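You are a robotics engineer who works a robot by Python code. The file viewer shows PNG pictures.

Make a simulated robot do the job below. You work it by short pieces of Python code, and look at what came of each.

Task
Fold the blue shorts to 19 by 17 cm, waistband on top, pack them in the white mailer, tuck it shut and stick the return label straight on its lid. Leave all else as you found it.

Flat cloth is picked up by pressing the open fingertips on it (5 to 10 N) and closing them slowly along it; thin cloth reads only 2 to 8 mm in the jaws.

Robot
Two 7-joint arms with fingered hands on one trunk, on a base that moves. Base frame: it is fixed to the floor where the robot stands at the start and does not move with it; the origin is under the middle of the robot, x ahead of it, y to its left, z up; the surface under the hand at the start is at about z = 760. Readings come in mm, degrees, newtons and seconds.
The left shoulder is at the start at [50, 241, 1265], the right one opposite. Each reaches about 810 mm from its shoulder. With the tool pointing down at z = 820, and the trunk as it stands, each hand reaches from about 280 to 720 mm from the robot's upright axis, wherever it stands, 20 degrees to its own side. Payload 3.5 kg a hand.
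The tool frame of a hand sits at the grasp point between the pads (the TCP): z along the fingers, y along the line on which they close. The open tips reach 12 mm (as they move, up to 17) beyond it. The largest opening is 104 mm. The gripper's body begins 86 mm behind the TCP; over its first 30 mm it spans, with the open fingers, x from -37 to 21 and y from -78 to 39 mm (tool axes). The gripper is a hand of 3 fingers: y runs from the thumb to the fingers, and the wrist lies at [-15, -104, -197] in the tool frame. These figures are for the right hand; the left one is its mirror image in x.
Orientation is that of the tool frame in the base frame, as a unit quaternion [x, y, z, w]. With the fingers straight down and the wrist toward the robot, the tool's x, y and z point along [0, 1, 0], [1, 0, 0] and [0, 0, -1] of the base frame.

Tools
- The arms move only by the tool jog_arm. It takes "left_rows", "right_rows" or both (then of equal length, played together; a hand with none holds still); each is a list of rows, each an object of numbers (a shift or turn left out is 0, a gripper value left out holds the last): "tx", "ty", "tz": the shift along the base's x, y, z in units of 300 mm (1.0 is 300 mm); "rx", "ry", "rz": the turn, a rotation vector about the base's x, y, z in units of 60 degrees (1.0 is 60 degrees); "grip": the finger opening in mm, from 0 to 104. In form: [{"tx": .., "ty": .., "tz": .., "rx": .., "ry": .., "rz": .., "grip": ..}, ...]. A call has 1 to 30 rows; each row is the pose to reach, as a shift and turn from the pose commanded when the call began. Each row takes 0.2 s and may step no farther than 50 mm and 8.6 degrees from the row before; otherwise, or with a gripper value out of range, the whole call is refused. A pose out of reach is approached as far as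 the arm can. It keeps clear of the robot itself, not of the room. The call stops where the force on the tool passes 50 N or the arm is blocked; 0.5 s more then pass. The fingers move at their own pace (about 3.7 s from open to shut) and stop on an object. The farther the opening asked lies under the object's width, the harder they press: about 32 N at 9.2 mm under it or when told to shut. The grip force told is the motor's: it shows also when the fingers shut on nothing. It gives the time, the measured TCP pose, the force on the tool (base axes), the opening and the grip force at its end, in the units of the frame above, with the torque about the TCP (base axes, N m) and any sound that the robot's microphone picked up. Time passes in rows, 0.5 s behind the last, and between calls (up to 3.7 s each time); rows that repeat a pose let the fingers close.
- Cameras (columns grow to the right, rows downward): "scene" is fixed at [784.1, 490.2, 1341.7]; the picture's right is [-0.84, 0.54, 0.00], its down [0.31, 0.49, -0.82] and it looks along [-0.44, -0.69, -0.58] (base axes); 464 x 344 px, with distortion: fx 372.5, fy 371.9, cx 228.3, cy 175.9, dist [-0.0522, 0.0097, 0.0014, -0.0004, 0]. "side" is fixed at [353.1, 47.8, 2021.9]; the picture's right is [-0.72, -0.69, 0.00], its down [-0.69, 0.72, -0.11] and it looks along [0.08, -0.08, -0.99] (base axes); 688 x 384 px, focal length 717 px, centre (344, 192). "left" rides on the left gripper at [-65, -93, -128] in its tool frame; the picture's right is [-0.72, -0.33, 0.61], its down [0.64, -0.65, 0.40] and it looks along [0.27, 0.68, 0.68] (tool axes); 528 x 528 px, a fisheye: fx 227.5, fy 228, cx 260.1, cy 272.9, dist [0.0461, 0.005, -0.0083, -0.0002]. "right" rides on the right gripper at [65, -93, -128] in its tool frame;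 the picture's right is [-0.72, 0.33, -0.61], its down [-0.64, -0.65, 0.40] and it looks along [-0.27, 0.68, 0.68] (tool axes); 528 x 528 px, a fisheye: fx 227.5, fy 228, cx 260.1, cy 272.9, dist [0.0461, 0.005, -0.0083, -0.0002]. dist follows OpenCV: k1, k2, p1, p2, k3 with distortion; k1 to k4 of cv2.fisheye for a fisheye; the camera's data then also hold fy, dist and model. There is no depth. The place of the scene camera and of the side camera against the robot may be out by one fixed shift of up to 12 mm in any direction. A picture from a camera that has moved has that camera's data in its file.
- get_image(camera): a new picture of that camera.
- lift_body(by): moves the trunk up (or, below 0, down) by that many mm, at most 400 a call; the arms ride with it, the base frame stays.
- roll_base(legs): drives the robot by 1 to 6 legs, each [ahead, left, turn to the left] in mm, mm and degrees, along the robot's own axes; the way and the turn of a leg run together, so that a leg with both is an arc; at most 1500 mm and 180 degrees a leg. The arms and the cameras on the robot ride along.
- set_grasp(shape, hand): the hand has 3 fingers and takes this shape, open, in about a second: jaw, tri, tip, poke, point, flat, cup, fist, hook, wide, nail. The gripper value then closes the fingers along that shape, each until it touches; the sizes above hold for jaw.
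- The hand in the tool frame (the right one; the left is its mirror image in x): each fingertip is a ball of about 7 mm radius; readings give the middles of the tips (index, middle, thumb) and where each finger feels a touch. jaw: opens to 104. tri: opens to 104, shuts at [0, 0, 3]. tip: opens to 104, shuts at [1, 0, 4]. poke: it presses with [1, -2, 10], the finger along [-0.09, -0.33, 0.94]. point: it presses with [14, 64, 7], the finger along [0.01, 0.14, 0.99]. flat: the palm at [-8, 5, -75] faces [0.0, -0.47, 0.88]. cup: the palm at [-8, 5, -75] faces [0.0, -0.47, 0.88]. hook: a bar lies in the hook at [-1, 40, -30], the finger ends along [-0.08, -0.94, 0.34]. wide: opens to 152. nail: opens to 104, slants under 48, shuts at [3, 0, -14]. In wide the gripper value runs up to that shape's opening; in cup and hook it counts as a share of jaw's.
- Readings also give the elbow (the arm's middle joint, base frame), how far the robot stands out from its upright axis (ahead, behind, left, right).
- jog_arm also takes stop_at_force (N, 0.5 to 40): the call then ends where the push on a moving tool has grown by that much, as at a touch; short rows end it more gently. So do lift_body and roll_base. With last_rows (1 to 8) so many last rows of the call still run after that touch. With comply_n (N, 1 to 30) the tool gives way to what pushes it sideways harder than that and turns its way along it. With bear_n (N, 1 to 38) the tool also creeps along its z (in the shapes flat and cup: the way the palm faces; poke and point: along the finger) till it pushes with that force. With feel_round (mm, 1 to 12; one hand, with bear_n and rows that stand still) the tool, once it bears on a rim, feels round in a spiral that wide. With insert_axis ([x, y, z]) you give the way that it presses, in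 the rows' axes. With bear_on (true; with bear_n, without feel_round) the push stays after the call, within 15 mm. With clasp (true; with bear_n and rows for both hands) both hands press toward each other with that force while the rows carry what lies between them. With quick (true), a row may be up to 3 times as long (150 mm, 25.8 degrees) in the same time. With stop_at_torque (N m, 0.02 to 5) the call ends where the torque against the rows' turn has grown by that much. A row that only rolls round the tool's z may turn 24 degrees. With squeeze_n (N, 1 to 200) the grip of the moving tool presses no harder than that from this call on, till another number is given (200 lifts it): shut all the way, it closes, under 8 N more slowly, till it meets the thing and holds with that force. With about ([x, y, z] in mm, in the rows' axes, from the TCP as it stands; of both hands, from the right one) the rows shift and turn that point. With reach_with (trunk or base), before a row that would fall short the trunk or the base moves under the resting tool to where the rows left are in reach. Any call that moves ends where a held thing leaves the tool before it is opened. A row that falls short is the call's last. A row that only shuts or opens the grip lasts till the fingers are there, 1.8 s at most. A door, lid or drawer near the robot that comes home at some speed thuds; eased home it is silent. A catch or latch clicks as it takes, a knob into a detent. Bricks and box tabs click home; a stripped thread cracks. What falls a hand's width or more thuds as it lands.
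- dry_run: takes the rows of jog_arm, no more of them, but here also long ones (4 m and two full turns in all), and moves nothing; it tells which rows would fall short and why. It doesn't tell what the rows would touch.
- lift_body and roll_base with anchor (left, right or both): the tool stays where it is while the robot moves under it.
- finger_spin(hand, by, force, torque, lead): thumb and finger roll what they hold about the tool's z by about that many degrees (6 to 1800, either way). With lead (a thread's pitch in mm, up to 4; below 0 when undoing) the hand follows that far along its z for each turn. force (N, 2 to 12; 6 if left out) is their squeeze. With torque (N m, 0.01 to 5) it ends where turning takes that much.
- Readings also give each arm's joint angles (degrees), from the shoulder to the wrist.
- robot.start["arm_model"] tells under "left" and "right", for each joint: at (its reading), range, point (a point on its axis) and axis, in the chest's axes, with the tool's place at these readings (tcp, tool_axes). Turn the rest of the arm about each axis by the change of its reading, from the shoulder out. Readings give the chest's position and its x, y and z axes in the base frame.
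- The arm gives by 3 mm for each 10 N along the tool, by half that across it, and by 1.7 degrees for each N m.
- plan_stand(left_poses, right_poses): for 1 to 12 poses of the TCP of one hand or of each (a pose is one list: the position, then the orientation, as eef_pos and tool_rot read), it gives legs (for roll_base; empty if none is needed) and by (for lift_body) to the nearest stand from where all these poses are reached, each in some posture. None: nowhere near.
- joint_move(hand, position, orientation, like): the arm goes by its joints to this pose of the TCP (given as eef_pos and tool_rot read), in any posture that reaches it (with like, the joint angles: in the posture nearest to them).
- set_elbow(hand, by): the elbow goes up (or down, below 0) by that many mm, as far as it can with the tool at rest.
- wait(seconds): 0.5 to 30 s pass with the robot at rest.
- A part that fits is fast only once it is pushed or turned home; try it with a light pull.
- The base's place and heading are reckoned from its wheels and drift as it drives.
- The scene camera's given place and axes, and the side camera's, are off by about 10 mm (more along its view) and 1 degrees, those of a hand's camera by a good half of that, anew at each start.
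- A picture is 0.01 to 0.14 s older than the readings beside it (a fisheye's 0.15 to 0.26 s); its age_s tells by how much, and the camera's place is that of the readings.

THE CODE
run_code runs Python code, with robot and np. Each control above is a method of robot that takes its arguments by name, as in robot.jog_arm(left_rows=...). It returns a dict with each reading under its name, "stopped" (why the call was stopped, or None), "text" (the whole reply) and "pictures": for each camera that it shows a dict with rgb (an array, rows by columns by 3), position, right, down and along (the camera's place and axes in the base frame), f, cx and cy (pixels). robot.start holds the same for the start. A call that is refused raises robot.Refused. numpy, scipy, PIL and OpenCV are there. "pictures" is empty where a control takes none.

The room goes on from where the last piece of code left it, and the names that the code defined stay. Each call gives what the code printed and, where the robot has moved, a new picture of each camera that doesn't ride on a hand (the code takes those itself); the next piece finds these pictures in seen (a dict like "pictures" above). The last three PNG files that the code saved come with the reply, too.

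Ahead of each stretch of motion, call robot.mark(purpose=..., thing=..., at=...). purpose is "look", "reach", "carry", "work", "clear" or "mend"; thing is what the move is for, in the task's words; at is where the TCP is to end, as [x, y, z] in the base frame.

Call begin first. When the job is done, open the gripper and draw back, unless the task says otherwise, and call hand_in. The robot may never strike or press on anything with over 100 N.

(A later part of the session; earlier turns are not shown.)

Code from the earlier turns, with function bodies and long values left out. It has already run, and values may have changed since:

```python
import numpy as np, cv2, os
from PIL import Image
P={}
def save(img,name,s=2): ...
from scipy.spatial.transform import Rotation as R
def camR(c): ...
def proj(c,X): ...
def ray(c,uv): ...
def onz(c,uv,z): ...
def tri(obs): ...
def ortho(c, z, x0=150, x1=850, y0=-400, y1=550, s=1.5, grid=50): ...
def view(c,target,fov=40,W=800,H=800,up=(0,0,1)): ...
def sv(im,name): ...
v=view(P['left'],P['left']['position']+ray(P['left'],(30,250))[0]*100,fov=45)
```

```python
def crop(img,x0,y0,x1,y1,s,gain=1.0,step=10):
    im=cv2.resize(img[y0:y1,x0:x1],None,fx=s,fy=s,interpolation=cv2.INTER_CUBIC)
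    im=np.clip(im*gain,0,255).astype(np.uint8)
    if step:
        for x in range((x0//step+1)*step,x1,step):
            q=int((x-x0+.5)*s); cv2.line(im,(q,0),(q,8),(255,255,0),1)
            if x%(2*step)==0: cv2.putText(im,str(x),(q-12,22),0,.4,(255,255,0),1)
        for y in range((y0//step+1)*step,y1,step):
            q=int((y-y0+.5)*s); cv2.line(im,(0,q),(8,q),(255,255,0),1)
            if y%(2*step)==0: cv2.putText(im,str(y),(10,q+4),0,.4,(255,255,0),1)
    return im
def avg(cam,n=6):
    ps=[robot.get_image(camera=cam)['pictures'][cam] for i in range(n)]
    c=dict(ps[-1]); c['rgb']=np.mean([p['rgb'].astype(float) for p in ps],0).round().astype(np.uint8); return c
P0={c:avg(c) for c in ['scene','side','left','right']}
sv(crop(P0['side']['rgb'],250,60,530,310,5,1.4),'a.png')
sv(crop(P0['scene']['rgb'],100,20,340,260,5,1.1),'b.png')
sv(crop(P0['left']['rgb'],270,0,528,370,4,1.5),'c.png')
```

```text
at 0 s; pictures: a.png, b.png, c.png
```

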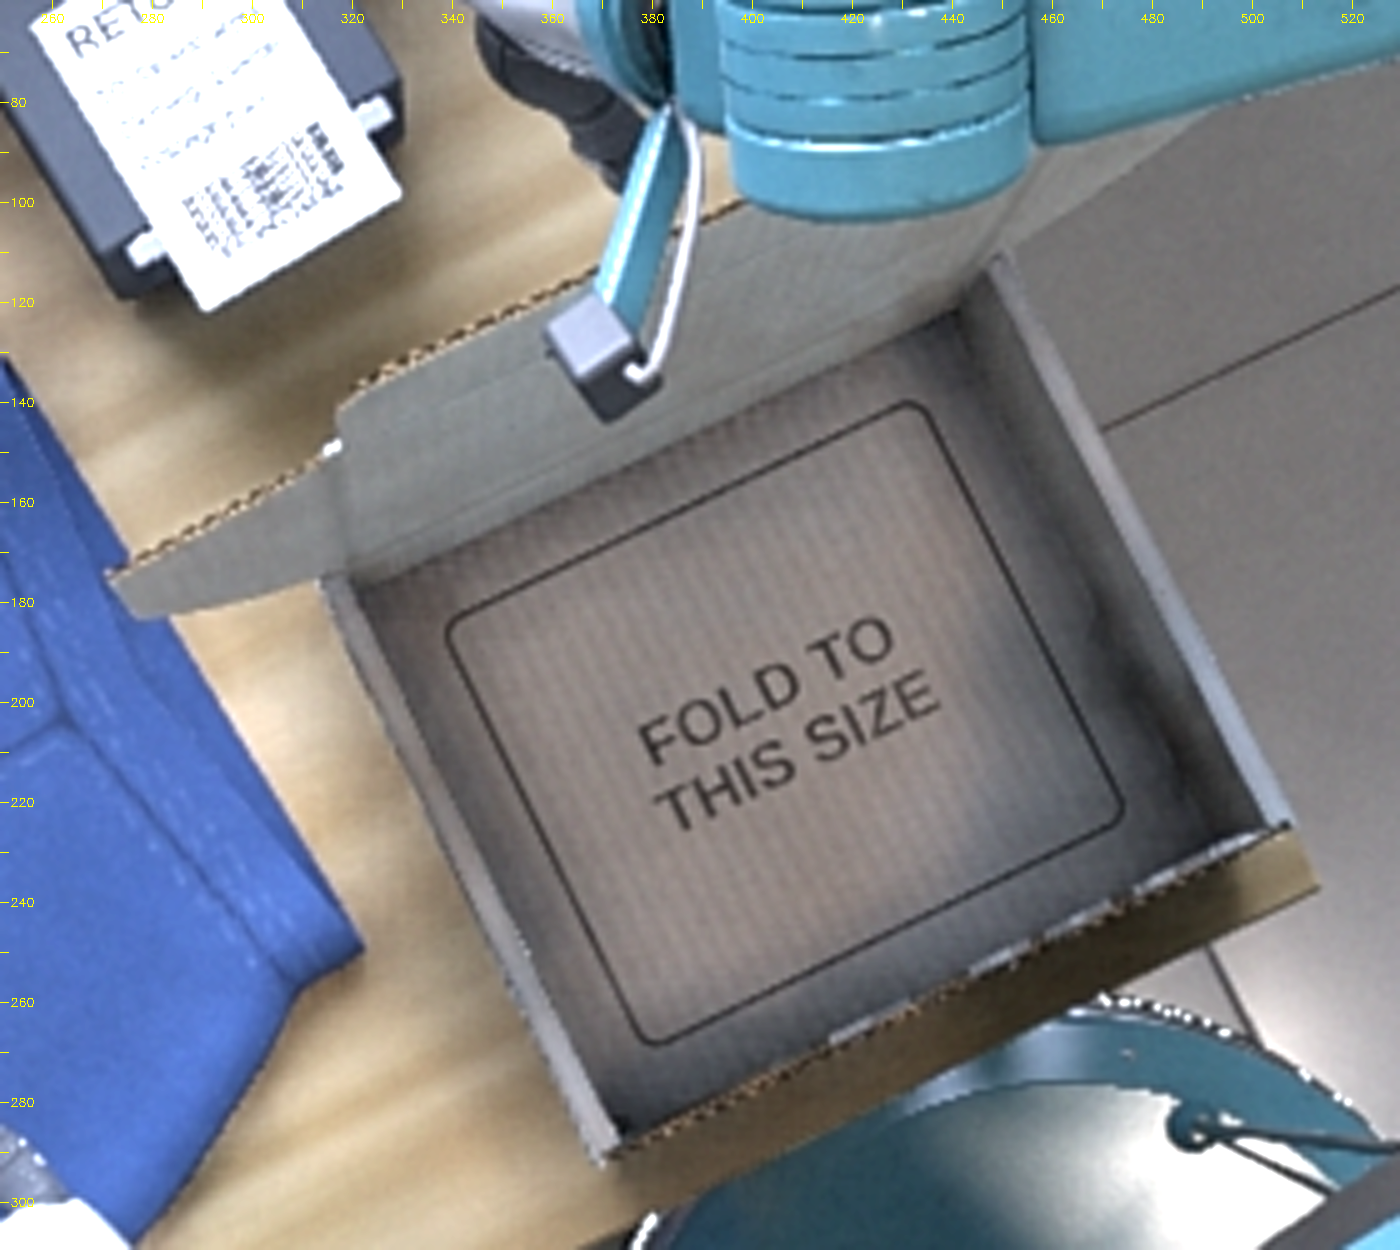

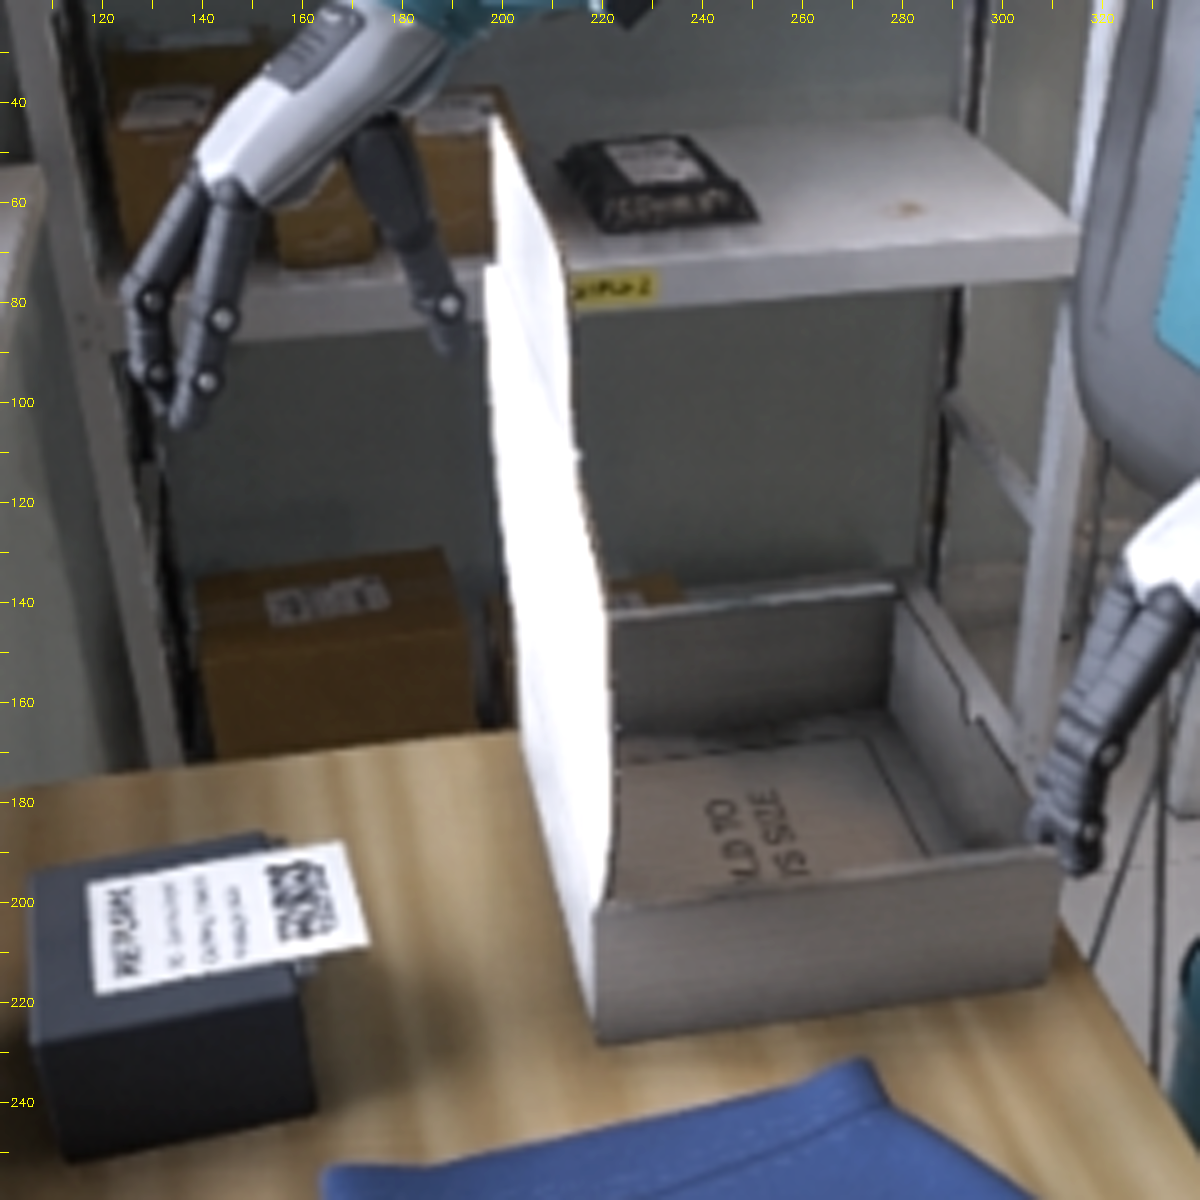

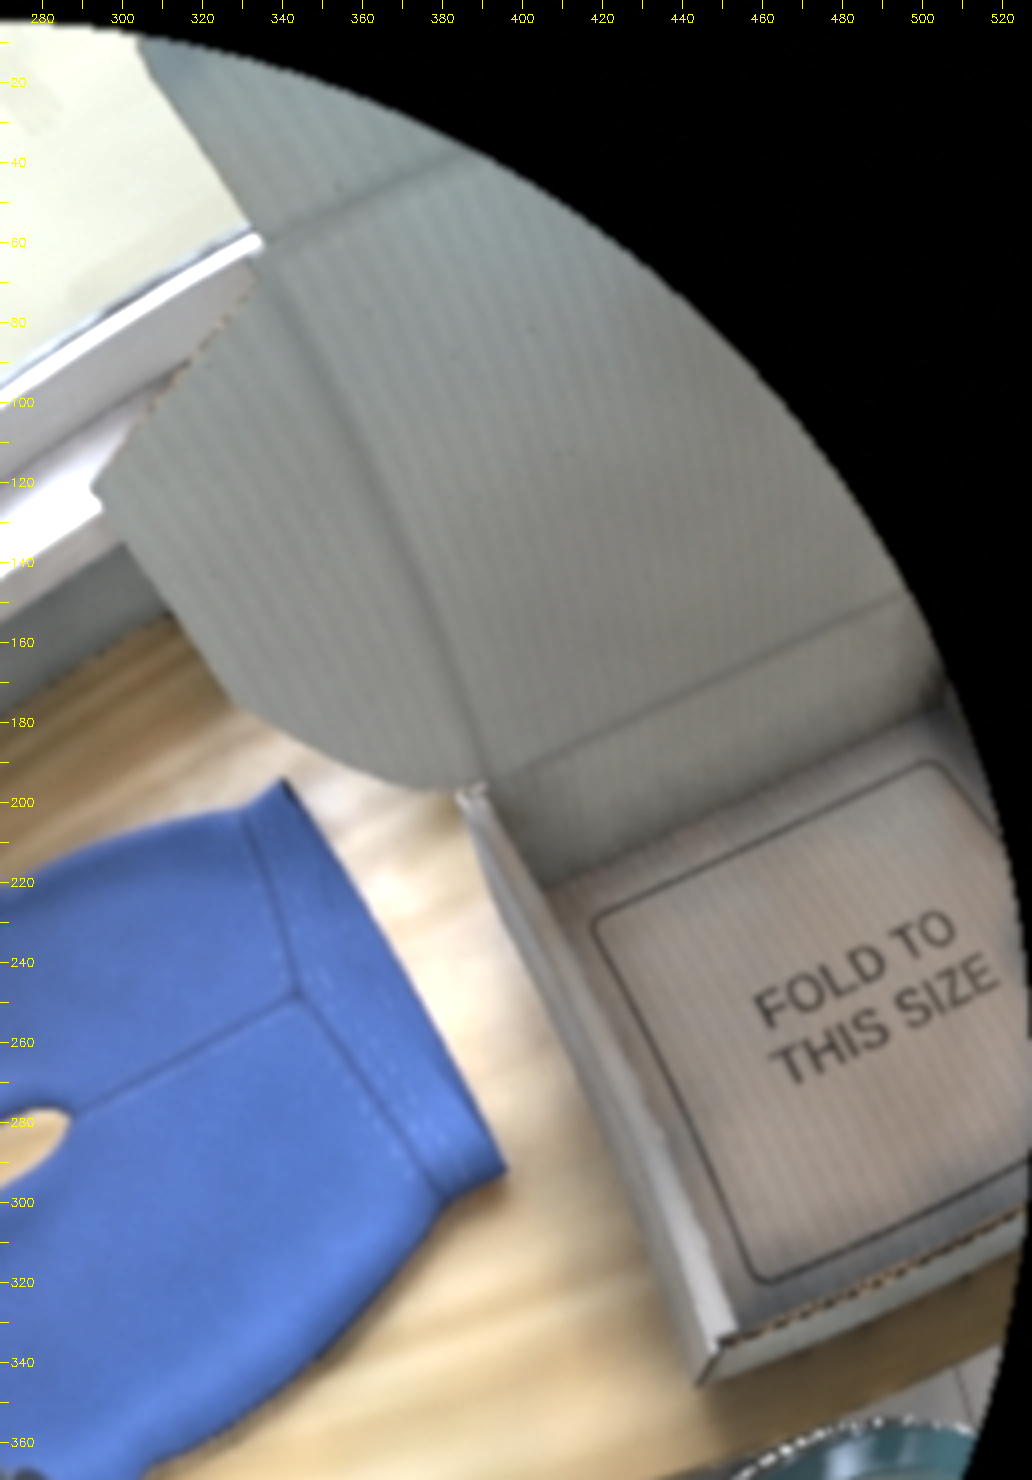

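```python
S=robot.start
def tips(r,h):
    Rm=R.from_quat(r[h+'_tool_rot']).as_matrix(); return np.array(r[h+'_eef_pos'])+np.array(r[h+'_fingertips'])@Rm.T
def cropm(c,x0,y0,x1,y1,s,pts=[],gain=1.2):
    im=crop(c['rgb'],x0,y0,x1,y1,s,gain)
    for X in pts:
        u,v=proj(c,X); cv2.drawMarker(im,(int((u-x0+.5)*s),int((v-y0+.5)*s)),(255,0,0),cv2.MARKER_CROSS,10,1)
    return im
TL_=tips(S,'left'); TR_=tips(S,'right'); print(TL_,TR_)
sv(np.hstack([cropm(P0['left'],200,240,320,420,6,TL_,2),cropm(P0['right'],190,240,310,420,6,TR_,2)]),'a.png')
sv(np.hstack([cropm(P0['scene'],115,60,205,120,8,TR_,1.8),cropm(P0['scene'],290,140,380,200,8,TL_,1.8)]),'b.png')
sv(np.hstack([cropm(P0['side'],290,0,390,100,7,TR_,1.6),cropm(P0['side'],215,270,315,370,7,TL_,1.6)]),'c.png')
```

```text
[[431.6 162.2 980.9]
 [432.7 179.2 980. ]
 [314.5 168.3 982.3]] [[ 602.18109833 -147.23651896 1053.        ]
 [ 603.53172952 -165.13276983 1052.4       ]
 [ 485.30023647 -154.16718496 1054.4       ]]
at 0 s; pictures: a.png, b.png, c.png
```

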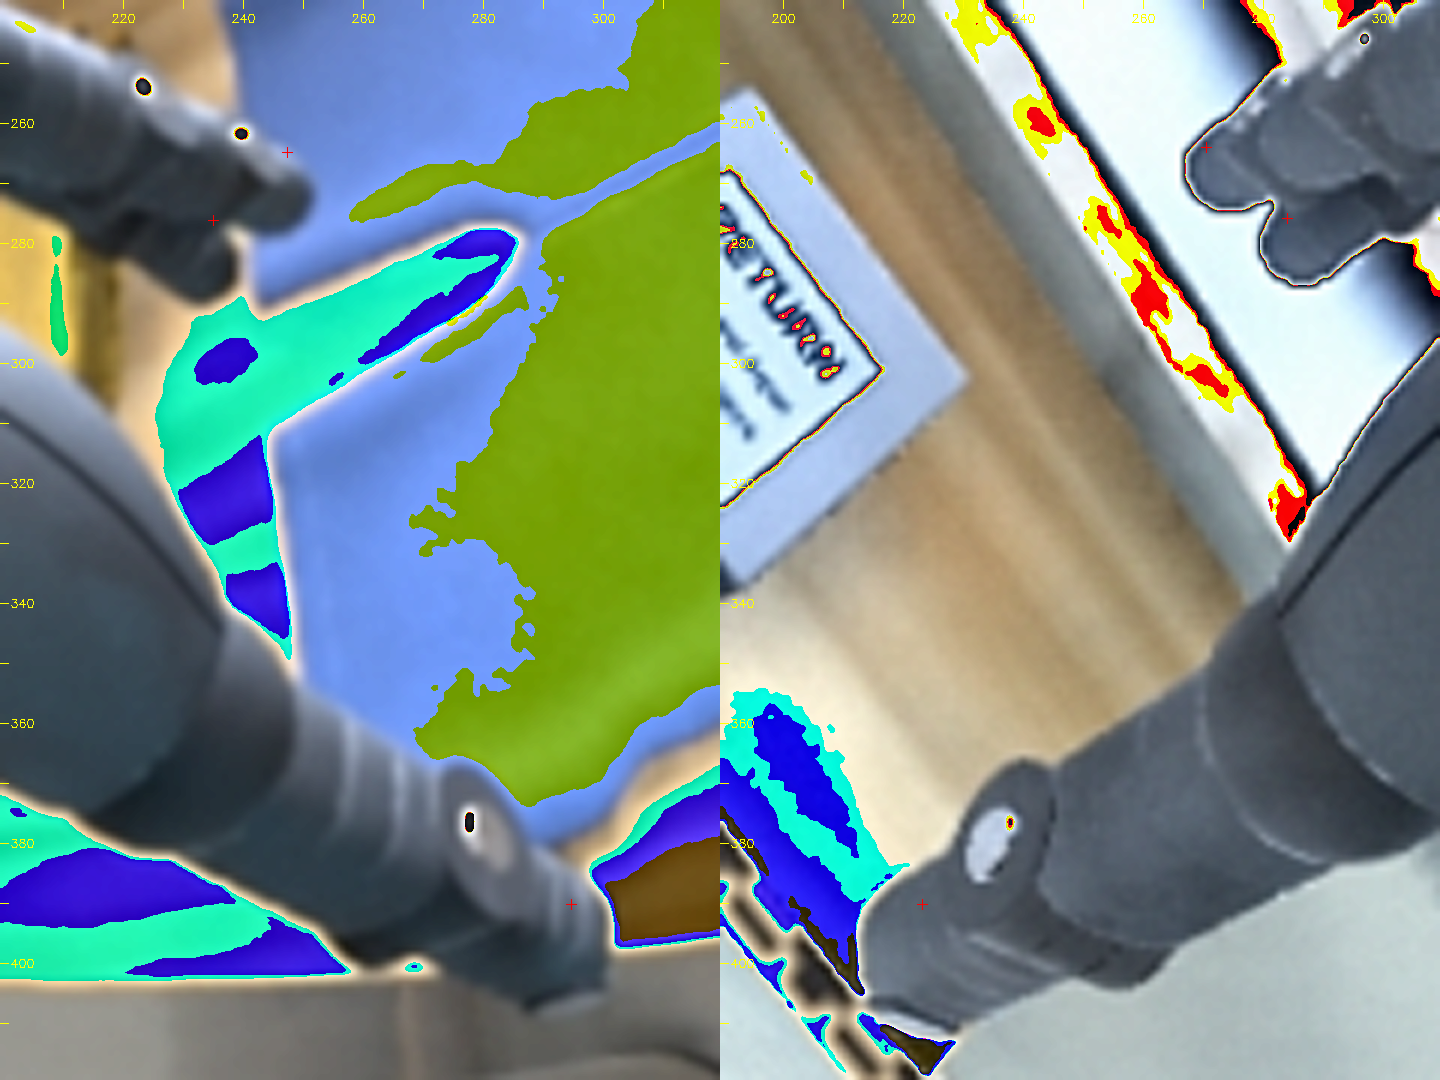

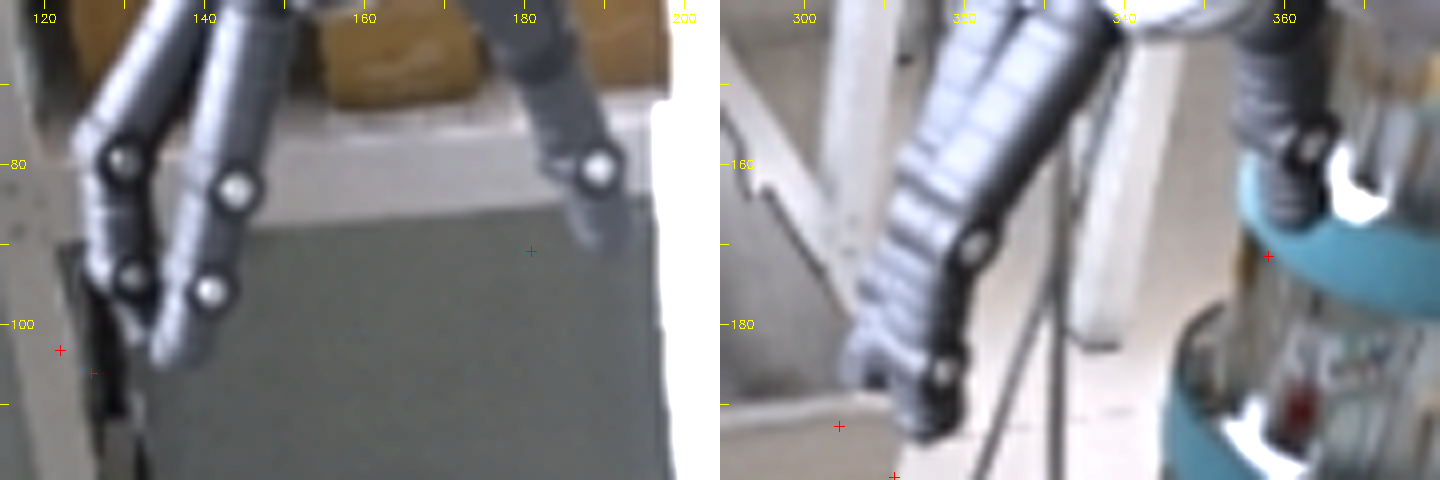

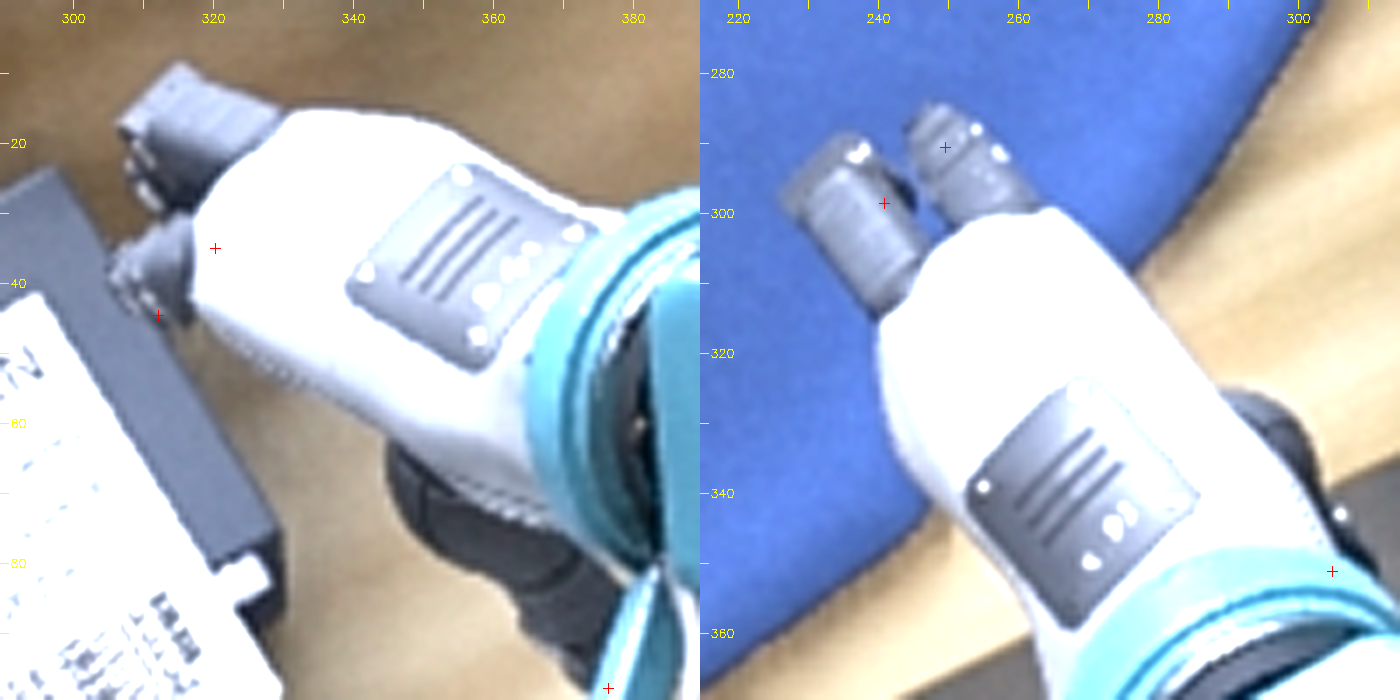

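```python
from scipy.optimize import least_squares
def o2raw(cn,px,py): # from first ortho pictures
    return proj(P[cn],[850-px/1.5,550-py*0-0,760]) if False else proj(P[cn],[850-py/1.5,550-px/1.5,760])
def cr(x0,y0,s): return lambda a,b:(x0+a/s-.5,y0+b/s-.5)
A=cr(250,60,5); B=cr(100,20,5); C=cr(270,0,4)
OBS=[] # cam,name,uv,sigma
def ob(c,n,uv,s=1.0): OBS.append((c,n,np.array(uv,float),s))
for n,p in dict(wf=(849,306),crotch=(541,415),hfo=(445,70),hfi=(379,330),hni=(358,408),hno=(290,665),lTL=(988,187),lTR=(1108,217)).items(): ob('side',n,o2raw('side',*p),.7)
for n,p in dict(FLt=(603,1167),FRt=(1295,825),BLt=(318,580),BRt=(1010,250),wingL=(105,573),wingLr=(328,452),lBL=(207,313),lBR=(403,195),wn=(366,947),junc=(68,722),tc=(1321,888),pTL=(441,622),pTR=(922,393),pBR=(1130,815),pBL=(650,1052)).items(): ob('side',n,A(*p),.7)
for n,p in dict(BLb=(598,1045),FLb=(1045,985),BLt=(596,908),FLt=(1062,847),FRt=(897,582),lTL=(96,995),lTR=(86,881),lBR=(343,841),lBL=(371,945),wf=(323,1168),wn=(866,1058),pBR=(868,735)).items(): ob('scene',n,B(*p),.8)
for n,p in dict(crotch=(567,460),junc=(757,514),hno=(320,711)).items(): ob('scene',n,o2raw('scene',*p),1.)
for n,p in dict(FLt=(718,1340),FLb=(697,1384),BLt=(457,793),wingL=(91,487),wingLr=(262,255),wf=(283,778),wn=(508,1169),junc=(298,993),crotch=(75,1116),pTL=(588,922),pTR=(938,755),pBL=(757,1290)).items(): ob('left',n,C(*p),.8)
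for n,p in dict(hfo=(431,68),hfi=(373,331),hni=(349,410)).items(): ob('left',n,o2raw('left',*p),.8)
for n,p in dict(wf=(850,312),wn=(750,677),crotch=(539,420),junc=(733,472),hfo=(436,68),hfi=(375,328),lTL=(982,155),lTR=(1118,193),lBL=(924,357),lBR=(1060,396),pTL=(903,587),pTR=(1170,690),wingL=(524,348),wingLr=(740,420),BLt=(853,525),BRt=(1290,695)).items(): ob('right',n,o2raw('right',*p),.8)
KN={'Li':TL_[0],'Lm':TL_[1],'Lt':TL_[2],'Ri':TR_[0],'Rm':TR_[1],'Rt':TR_[2]}
for n,p in dict(Li=(244.5,272.5),Lm=(232.8,284.2),Lt=(292.8,399.5)).items(): ob('left',n,p,2)
for n,p in dict(Ri=(273.2,268.7),Rm=(285.8,280.8),Rt=(221.2,398.7)).items(): ob('right',n,p,2)
for n,p in dict(Ri=(137,102.2),Rt=(189.1,88),Li=(307.8,184.8),Lm=(314.8,191.1),Lt=(360.8,164.9)).items(): ob('scene',n,p,1)
cams=['scene','side','left','right']
names=sorted({o[1] for o in OBS}-set(KN))
def adj(c,d):
    # d: shift (3) and rotvec in deg (3), both in the camera's own axes
    M=camR(c); M2=M@R.from_rotvec(np.radians(d[3:])).as_matrix()
    o=dict(c); o['position']=c['position']+M@d[:3]; o['right'],o['down'],o['along']=M2.T; return o
X0=[]
for n in names:
    o=[(P0[c],uv) for c,m,uv,s in OBS if m==n]
    X0.append(tri(o)[0] if len(o)>1 else onz(o[0][0],o[0][1],760))
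ZP={'pTL':763,'pTR':763,'pBL':763,'pBR':763,'BLb':760,'FLb':760,'tc':760}
def res(v):
    cs={c:adj(P0[c],v[6*i:6*i+6]) for i,c in enumerate(cams)}
    X=dict(zip(names,v[24:].reshape(-1,3))); X.update(KN)
    r=[(proj(cs[c],X[n])-uv)/s for c,n,uv,s in OBS]
    for i,c in enumerate(cams):
        r.append(v[6*i:6*i+3]/(10 if i<2 else 4)); r.append(v[6*i+3:6*i+6]/(.8 if i<2 else .5))
    r.append([(X[n][2]-z)/2 for n,z in ZP.items()])
    return np.concatenate(r)
sol=least_squares(res,np.concatenate([np.zeros(24),np.ravel(X0)]),loss='soft_l1')
CAL={c:sol.x[6*i:6*i+6] for i,c in enumerate(cams)}
np.set_printoptions(precision=1,suppress=True,linewidth=150)
for c in cams: print(c,np.round(CAL[c],2))
PT=dict(zip(names,sol.x[24:].reshape(-1,3)))
for n in names: print(n,PT[n])
rr=res(sol.x)[:2*len(OBS)].reshape(-1,2)
for o,r in zip(OBS,rr):
    if np.linalg.norm(r)>1.5: print(o[0],o[1],r*o[3])
```

```text
scene [  4.5   8.6 -25.3  -0.3  -1.5   0.2]
side [-2.   0.2 12.7 -0.2  0.1  0.5]
left [ 0.9 -6.8 -4.2  0.1  0.2  0.4]
right [-0.6 -2.6  4.8  0.3 -0.2 -0.3]
BLb [496.2 -33.3 760. ]
BLt [496.5 -29.4 844.1]
BRt [ 405.5 -266.9  839.3]
FLb [298.5  45.1 760.2]
FLt [299.3  45.6 843.6]
FRt [ 208.8 -189.5  839.6]
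crotch [570.3 187.2 764.7]
hfi [627.2 292.5 768.1]
hfo [793.9 248.2 773.3]
hni [575.7 307.4 767.6]
hno [407.3 352.6 772.6]
junc [535.9  61.4 765.2]
lBL [585.9 -68.2 836.4]
lBR [ 565.8 -142.2  836.4]
lTL [696.1 -98.5 837.4]
lTR [ 676.1 -172.3  839.1]
pBL [308.9   7.2 762.6]
pBR [ 243.  -167.9  762.7]
pTL [463.5 -52.1 763.1]
pTR [ 396.4 -228.2  763.4]
tc [ 177.4 -195.5  760. ]
wf [637.9 -15.5 776. ]
wingL [ 519.4   23.1 1018.3]
wingLr [ 493.4  -42.4 1048.1]
wn [404.6  47.5 769.2]
side FLt [-0.3 -1.2]
left crotch [-1.2  0.7]
left pTR [-1.3  0.3]
right BLt [-0.4 -2.3]
left Lt [-0.6 -3.3]
at 0 s; pictures: none, as the robot has not moved
```

```python
def cal(c,name): return adj(c,CAL[name])
C0={n:cal(P0[n],n) for n in cams}
ang=np.arctan2(*( (PT['BLb']-PT['FLb'])[[1,0]] )); print(np.degrees(ang), np.degrees(np.arctan2(*((PT['FLt']-PT['FRt'])[[1,0]])))-90, np.degrees(np.arctan2(*((PT['pTL']-PT['pBL'])[[1,0]]))))
TA=np.radians(-20.9); RT=R.from_euler('z',TA).as_matrix()
def toT(X): return np.asarray(X,float)@RT
def frT(U): return np.asarray(U,float)@RT.T
for n in names: print(n,toT(PT[n]))
def orthoT(c,z,u0=200,u1=750,v0=-180,v1=650,s=1.6,grid=50,gain=1.0):
    d=dict(c)
    for k in ['position','right','down','along']: d[k]=toT(c[k])
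    d['rgb']=np.clip(c['rgb']*float(gain),0,255).astype(np.uint8)
    return ortho(d,z,u0,u1,v0,v1,s,grid)
sv(orthoT(C0['left'],0,-400,700,-300,1200,.8,100,1.3),'a.png')
sv(orthoT(C0['side'],765),'b.png')
def quatT(yaw,pitch=0,roll=0):
    # yaw: heading of tool y from the table's u axis; pitch>0 swings the fingers ahead (along heading); roll about the heading
    M0=np.array([[0,1,0],[1,0,0],[0,0,-1.]]).T
    return (R.from_euler('z',TA+np.radians(yaw))*R.from_euler('x',roll,degrees=True)*R.from_euler('y',-pitch,degrees=True)*R.from_matrix(M0)).as_quat()
def pose(U,yaw=0,pitch=0,roll=0): return list(frT(U))+list(quatT(yaw,pitch,roll))
print(robot.plan_stand(left_poses=[pose([640,490,770],5),pose([275,460,780],5)],right_poses=[pose([595,235,770],-30),pose([365,215,780],-30)]))
print(robot.plan_stand(left_poses=[pose([640,490,770],5)]))
```

```text
-21.61906297978256 -21.05907660153835 -20.994439175446065
BLb [475.4 145.9 760. ]
BLt [474.3 149.6 844.1]
BRt [ 474.1 -104.6  839.3]
FLb [262.7 148.6 760.2]
FLt [263.4 149.4 843.6]
FRt [ 262.7 -102.6  839.6]
crotch [466.  378.4 764.7]
hfi [481.6 497.  768.1]
hfo [653.1 515.1 773.3]
hni [428.2 492.6 767.6]
hno [254.8 474.7 772.6]
junc [478.7 248.6 765.2]
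lBL [571.7 145.3 836.4]
lBR [579.3  69.  836.4]
lTL [685.5 156.3 837.4]
lTR [693.1  80.3 839.1]
pBL [286.  116.9 762.6]
pBR [286.9 -70.2 762.7]
pTL [451.6 116.7 763.1]
pTR [451.7 -71.7 763.4]
tc [ 235.5 -119.3  760. ]
wf [601.4 213.1 776. ]
wingL [ 477.   206.9 1018.3]
wingLr [ 476.1  136.4 1048.1]
wn [361.  188.7 769.2]
{'stopped': None, 'text': 'legs: [[150.0, 150.0, 0.0], [0.0, 0.0, -15.0]]\nby: 0.0', 'legs': [[150.0, 150.0, 0.0], [0.0, 0.0, -15.0]], 'by': 0.0, 'pictures': {}}
{'stopped': None, 'text': 'legs: [[75.0, 75.0, 0.0], [0.0, 0.0, -15.0]]\nby: -200.0', 'legs': [[75.0, 75.0, 0.0], [0.0, 0.0, -15.0]], 'by': -200.0, 'pictures': {}}
at 0 s; pictures: scene, side, a.png, b.png
```

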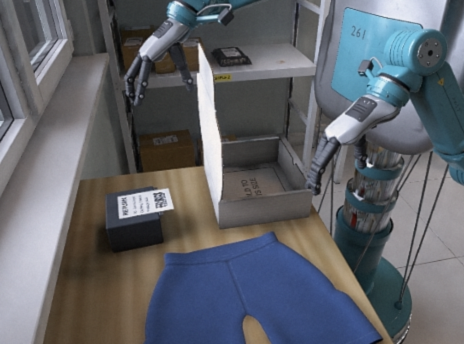

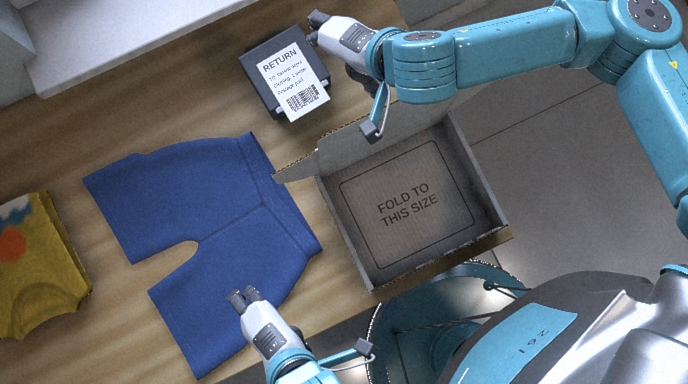

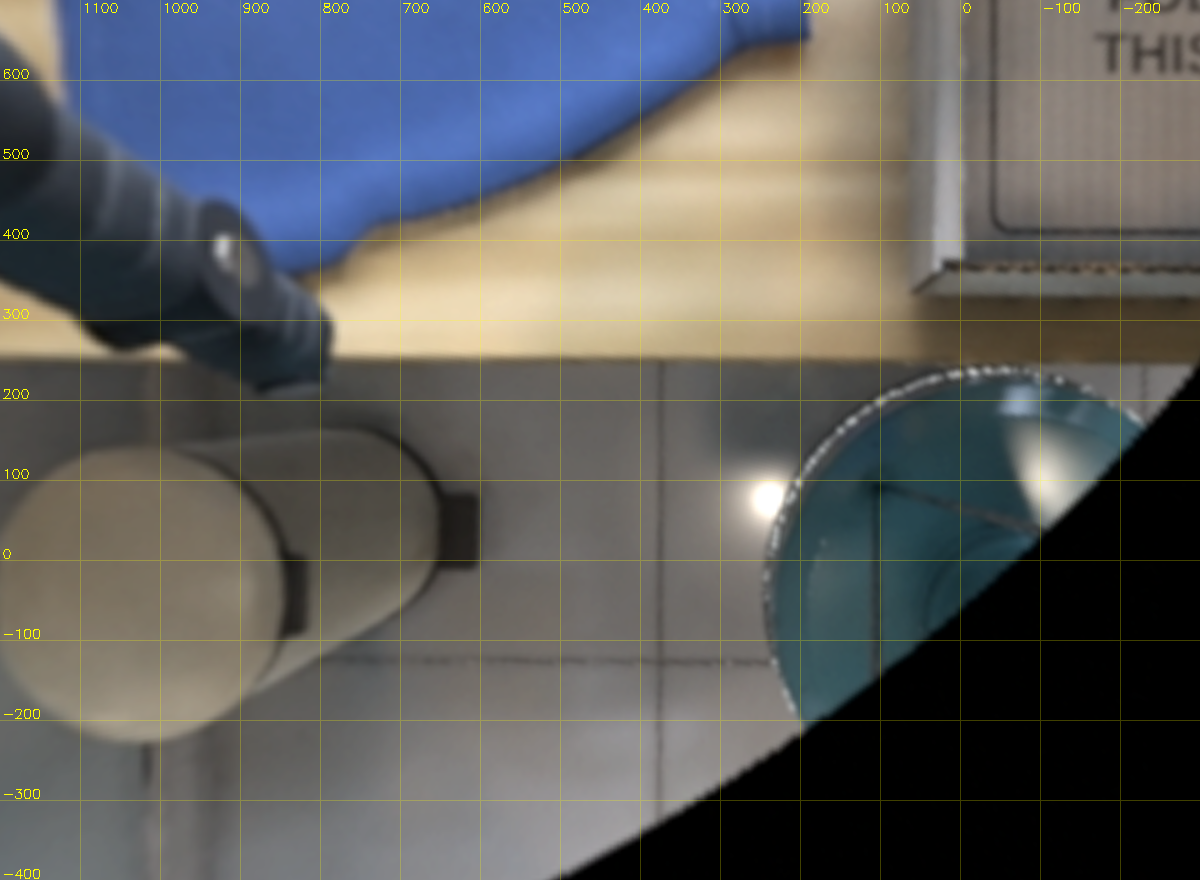

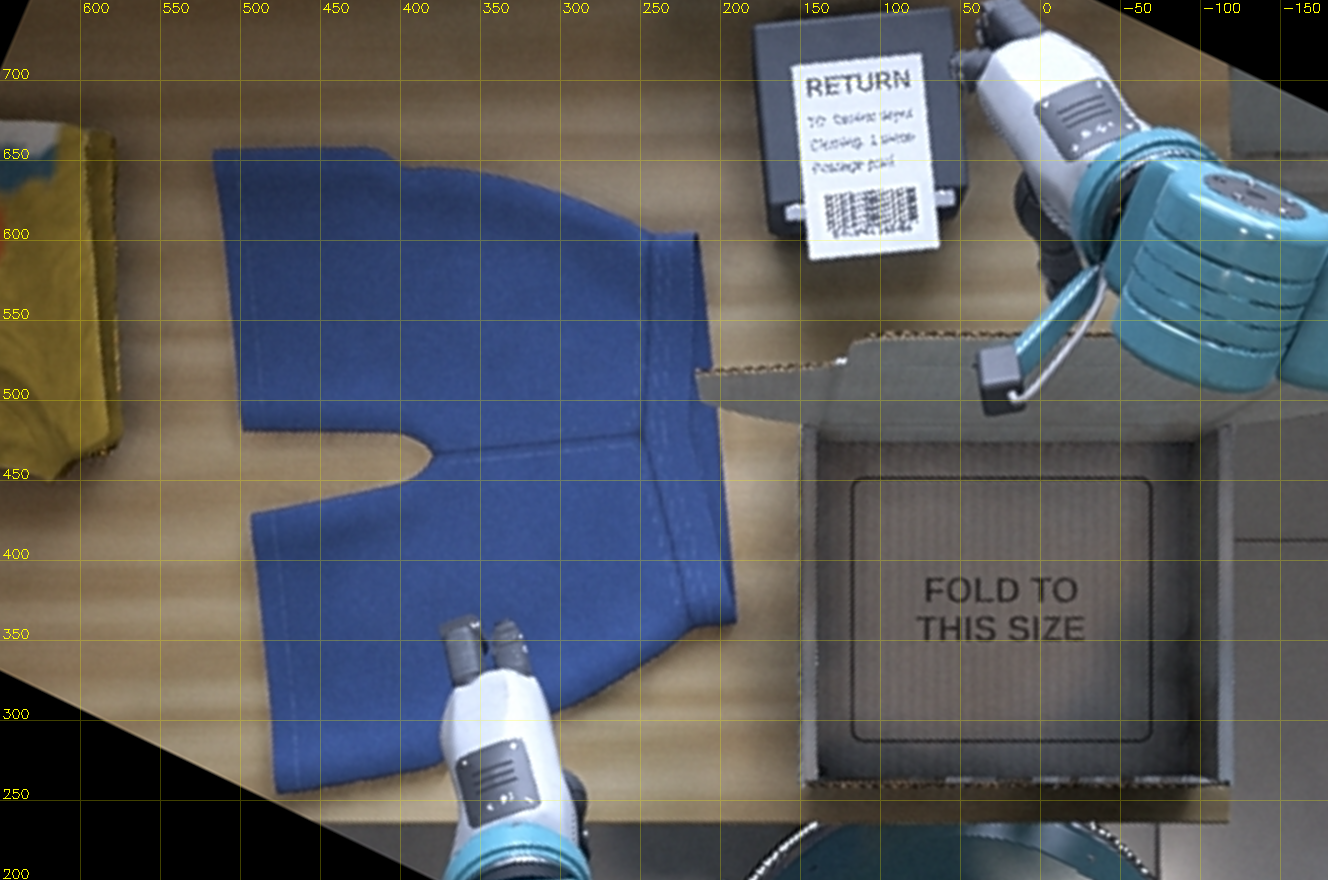

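```python
from scipy.spatial.transform import Slerp
from scipy.interpolate import PchipInterpolator
AM=S['arm_model']
def fk(h,q):
    m=AM[h]; Rm=np.eye(3); t=np.zeros(3); pts=[]; axs=[]
    for i in range(7):
        p=np.array(m['point'][i]); a=np.array(m['axis'][i]); a=a/np.linalg.norm(a)
        pts.append(Rm@p+t); axs.append(Rm@a)
        Ri=R.from_rotvec(a*np.radians(q[i]-m['at'][i])).as_matrix()
        t=t+Rm@(p-Ri@p); Rm=Rm@Ri
    TAx=np.array(m['tool_axes']).T; u,s,vt=np.linalg.svd(TAx); TAx=u@vt
    return Rm@np.array(m['tcp'])+t,Rm@TAx,np.array(pts),np.array(axs)
def chest(r):
    M=np.array(r['chest axes']).T; u,s,vt=np.linalg.svd(M); return np.array(r['chest position']),u@vt
def ik(h,pos,quat,ch,seed,w=0.02):
    cp,cR=ch; p=cR.T@(np.asarray(pos)-cp); Rt=cR.T@R.from_quat(quat).as_matrix()
    lo,hi=np.array(AM[h]['range']).T; seed=np.clip(seed,lo+.5,hi-.5)
    def f(q):
        a,b,_,_=fk(h,q); return np.concatenate([a-p,200*R.from_matrix(b@Rt.T).as_rotvec(),w*(q-seed)])
    s=least_squares(f,seed,bounds=(lo,hi)); e=f(s.x)
    _,_,pts,_=fk(h,s.x)
    return s.x,np.linalg.norm(e[:3]),np.degrees(np.linalg.norm(e[3:6])/200),pts@cR.T+cp
ST=dict(S); CMD={h:(np.array(S[h+'_eef_pos']),R.from_quat(S[h+'_tool_rot'])) for h in ['left','right']}
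def relrows(cmd,poses):
    rows=[]
    for p,r,g in poses:
        d=(np.asarray(p)-cmd[0])/300; rv=np.degrees((r*cmd[1].inv()).as_rotvec())/60
        row=dict(tx=float(d[0]),ty=float(d[1]),tz=float(d[2]),rx=float(rv[0]),ry=float(rv[1]),rz=float(rv[2]))
        if g is not None: row['grip']=float(g)
        rows.append(row)
    return rows
def W(U,yaw=0,pitch=0,roll=0,g=None): return (frT(U),R.from_quat(quatT(yaw,pitch,roll)),g)
def emu(w,su,sv_,sh=0,dz=0):
    # pose as seen from a stand (table frame), put in front of the robot as it stands now
    x,y,hd=ST['robot x, y, heading']
    Rs=R.from_euler('z',TA+np.radians(sh)); Rn=R.from_euler('z',hd,degrees=True)
    return (Rn.apply(Rs.inv().apply(w[0]-frT([su,sv_,dz])))+[x,y,0], Rn*Rs.inv()*w[1], w[2])
Lw=[W([620,480,880],5),W([630,485,770],5),W([560,480,880],5),W([450,470,920],5),W([340,460,870],5),W([275,452,785],5)]
Rw=[W([600,275,1000],-25),W([600,265,770],-25),W([550,260,850],-10),W([475,255,880],5),W([400,248,850],15),W([355,242,785],20)]
for su,dz in [(0,0),(25,0),(50,0),(0,-80)]:
    r=robot.dry_run(left_rows=relrows(CMD['left'],[emu(w,su,325,0,dz) for w in Lw]),right_rows=relrows(CMD['right'],[emu(w,su,325,0,dz) for w in Rw]))
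    print(su,dz,r)
```

```text
0 0 {'stopped': None, 'text': 'every row is in reach\nleft fingertips at the last pose, as now bent (base frame): [[332.0, 124.0, 782.0], [332.0, 141.0, 781.0], [215.0, 120.0, 783.0]]\nright fingertips at the last pose, as now bent (base frame): [[407.0, -59.0, 782.0], [414.0, -75.0, 781.0], [299.0, -105.0, 783.0]]', 'every row is in reach': '', 'left fingertips at the last pose, as now bent (base frame)': [[332.0, 124.0, 782.0], [332.0, 141.0, 781.0], [215.0, 120.0, 783.0]], 'right fingertips at the last pose, as now bent (base frame)': [[407.0, -59.0, 782.0], [414.0, -75.0, 781.0], [299.0, -105.0, 783.0]], 'pictures': {}}
25 0 {'stopped': None, 'text': 'every row is in reach\nleft fingertips at the last pose, as now bent (base frame): [[307.0, 124.0, 782.0], [307.0, 141.0, 781.0], [190.0, 120.0, 783.0]]\nright fingertips at the last pose, as now bent (base frame): [[382.0, -59.0, 782.0], [389.0, -75.0, 781.0], [274.0, -105.0, 783.0]]', 'every row is in reach': '', 'left fingertips at the last pose, as now bent (base frame)': [[307.0, 124.0, 782.0], [307.0, 141.0, 781.0], [190.0, 120.0, 783.0]], 'right fingertips at the last pose, as now bent (base frame)': [[382.0, -59.0, 782.0], [389.0, -75.0, 781.0], [274.0, -105.0, 783.0]], 'pictures': {}}
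50 0 {'stopped': None, 'text': 'every row is in reach\nleft fingertips at the last pose, as now bent (base frame): [[282.0, 124.0, 782.0], [282.0, 141.0, 781.0], [165.0, 119.0, 783.0]]\nright fingertips at the last pose, as now bent (base frame): [[357.0, -59.0, 782.0], [364.0, -75.0, 781.0], [249.0, -105.0, 783.0]]', 'every row is in reach': '', 'left fingertips at the last pose, as now bent (base frame)': [[282.0, 124.0, 782.0], [282.0, 141.0, 781.0], [165.0, 119.0, 783.0]], 'right fingertips at the last pose, as now bent (base frame)': [[357.0, -59.0, 782.0], [364.0, -75.0, 781.0], [249.0, -105.0, 783.0]], 'pictures': {}}
0 -80 {'stopped': None, 'text': "left hand would fall short: row 6 (row 6: the arm would meet the robot's body; short by 6.0 mm and 0.0 degrees; the last pose is in reach with the trunk moved by 50.0 mm; with reach_with the robot looks for a place from which the rows are in reach)\nleft fingertips at the last pose, as now bent (base frame): [[332.0, 124.0, 862.0], [332.0, 141.0, 861.0], [215.0, 120.0, 863.0]]\nright fingertips at the last pose, as now bent (base frame): [[407.0, -59.0, 862.0], [414.0, -75.0, 861.0], [299.0, -105.0, 863.0]]", 'left hand would fall short': "row 6 (row 6: the arm would meet the robot's body; short by 6.0 mm and 0.0 degrees; the last pose is in reach with the trunk moved by 50.0 mm; with reach_with the robot looks for a place from which the rows are in reach)", 'left fingertips at the last pose, as now bent (base frame)': [[332.0, 124.0, 862.0], [332.0, 141.0, 861.0], [215.0, 120.0, 863.0]], 'right fingertips at the last pose, as now bent (base frame)': [[407.0, -59.0, 862.0], [414.0, -75.0, 861.0], [299.0, -105.0, 863.0]], 'pictures': {}}
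at 0 s; pictures: scene, side
```

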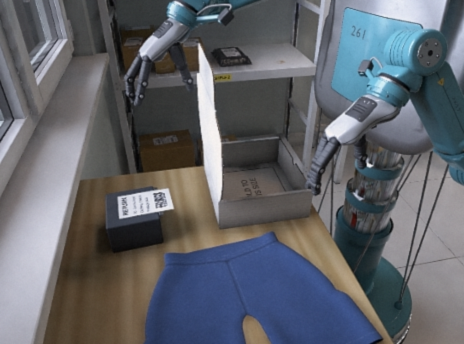

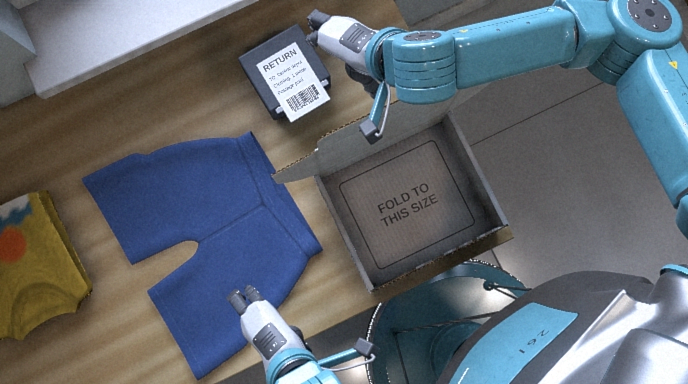

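```python
def planeview(c,O,ea,eb,a0,a1,b0,b1,s=3,grid=20,gain=1.0):
    # table-frame plane; picture right = ea, up = eb
    Wd=int((a1-a0)*s); H=int((b1-b0)*s)
    a,b=np.meshgrid(a0+(np.arange(Wd)+.5)/s,b1-(np.arange(H)+.5)/s)
    X=frT(np.array(O,float)+a[...,None]*np.array(ea,float)+b[...,None]*np.array(eb,float))
    uv=np.nan_to_num(proj(c,X),nan=-10).astype(np.float32)
    im=np.clip(cv2.remap(c['rgb'],uv[...,0],uv[...,1],cv2.INTER_CUBIC)*float(gain),0,255).astype(np.uint8)
    ov=im.copy()
    for x in range(int(np.ceil(a0/grid))*grid,a1,grid): cv2.line(ov,(int((x-a0)*s),0),(int((x-a0)*s),H),(255,255,0),1)
    for y in range(int(np.ceil(b0/grid))*grid,b1,grid): cv2.line(ov,(0,int((b1-y)*s)),(Wd,int((b1-y)*s)),(255,255,0),1)
    im=cv2.addWeighted(im,.8,ov,.2,0)
    for x in range(int(np.ceil(a0/grid))*grid,a1,grid): cv2.putText(im,str(x),(int((x-a0)*s)+2,12),0,.4,(255,255,0),1)
    for y in range(int(np.ceil(b0/grid))*grid,b1,grid): cv2.putText(im,str(y),(2,int((b1-y)*s)-2),0,.4,(255,255,0),1)
    return im
sv(np.hstack([planeview(C0['left'],[476,0,0],[0,-1,0],[0,0,1],-240,40,750,1160,2.5,gain=1.3),planeview(C0['right'],[476,0,0],[0,-1,0],[0,0,1],-240,140,750,1160,2.5,gain=1.3)]),'a.png')
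LID=np.array([[477,v,z] for v in range(-165,210,5) for z in range(845,1126,5) if (-96<=v<=136) or (z<=1048-0.43*(abs(v-20)-116) and z>=845+(abs(v-20)-116)*0.8)],float)
def segd(Pts,a,b):
    t=np.clip((Pts-a)@(b-a)/((b-a)@(b-a)),0,1); return np.linalg.norm(Pts-a-t[:,None]*(b-a),axis=1).min()
def chestat(su,sv_,sh=0,dz=0):
    cp,cR=chest(S); Rs=R.from_euler('z',TA+np.radians(sh)).as_matrix()
    return frT([su,sv_,dz])+Rs@cp, Rs@cR
for su,dz in [(40,0)]:
  for U,yaw,pitch,roll in [([595,250,770],-25,0,0),([595,250,770],-35,0,0),([600,265,770],-25,0,0),([595,245,770],-20,0,-15),([595,245,770],-25,0,-10),([595,245,770],-45,0,0)]:
    w=W(U,yaw,pitch,roll)
    for sd in [[20,10,-20,60,0,-60,20],S['right_joint angles']]:
        q,e,ea,pts=ik('right',w[0],w[1].as_quat(),chestat(su,335,0,dz),np.array(sd,float))
        pt=toT(pts)
        print(U,yaw,roll,q,round(e,1),'el',pt[3],'wr',pt[5],'clear',round(segd(LID,pt[3],pt[5])),round(segd(LID,pt[5],np.array(U))))
```

```text
[595, 250, 770] -25 0 [ 31.6 -10.  -25.   58.3 -28.4 -65.   59.5] 0.0 el [ 246.2  158.7 1012.8] wr [494.  280.5 967.3] clear 60 77
[595, 250, 770] -25 0 [ 51.1   6.6 -75.1  58.3   9.6 -69.6  89. ] 0.0 el [ 314.1   87.4 1060.4] wr [493.9 280.5 967.3] clear 39 77
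[595, 250, 770] -35 0 [ 34.7 -12.  -26.2  52.3 -31.6 -69.4  71.4] 0.0 el [ 258.4  169.8 1024. ] wr [500.8 297.6 967.3] clear 71 93
[595, 250, 770] -35 0 [ 52.2   2.4 -75.2  52.3  10.  -74.1  96.7] 0.0 el [ 317.9  109.7 1065.2] wr [500.8 297.5 967.3] clear 48 93
[600, 265, 770] -25 0 [ 34.1 -11.6 -26.3  53.5 -28.9 -64.3  62.1] 0.0 el [ 256.   167.8 1021.7] wr [499.  295.5 967.3] clear 70 93
[600, 265, 770] -25 0 [ 52.2   3.1 -75.7  53.5  10.  -68.5  89.2] 0.0 el [ 317.7  105.8 1064.7] wr [498.9 295.5 967.3] clear 47 93
[595, 245, 770] -20 -15 [ 40.4 -12.7 -33.   43.1 -30.  -70.1  57.9] 0.0 el [ 279.2  176.1 1042.2] wr [509.3 315.  964.4] clear 77 106
[595, 245, 770] -20 -15 [ 55.8  -2.7 -81.1  43.1  13.1 -73.   78.5] 0.0 el [ 326.1  137.3 1079.2] wr [509.3 315.  964.5] clear 56 106
[595, 245, 770] -25 -10 [ 38.6 -12.1 -30.4  46.6 -30.  -70.2  61.8] 0.0 el [ 273.2  171.9 1035.7] wr [508.5 306.7 966.9] clear 73 101
[595, 245, 770] -25 -10 [ 54.9  -0.5 -79.   46.6  12.7 -73.5  84.1] 0.0 el [ 324.7  125.6 1075.2] wr [508.5 306.7 966.9] clear 50 101
[595, 245, 770] -45 0 [ 38.6 -13.7 -27.1  45.4 -32.6 -73.5  82.5] 0.0 el [ 272.7  178.5 1037.7] wr [510.5 308.2 967.3] clear 75 103
[595, 245, 770] -45 0 [ 53.6  -1.5 -75.   45.4  11.4 -77.4 103.5] 0.0 el [ 321.3  130.5 1071.8] wr [510.4 308.2 967.3] clear 52 103
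at 0 s; pictures: a.png
```

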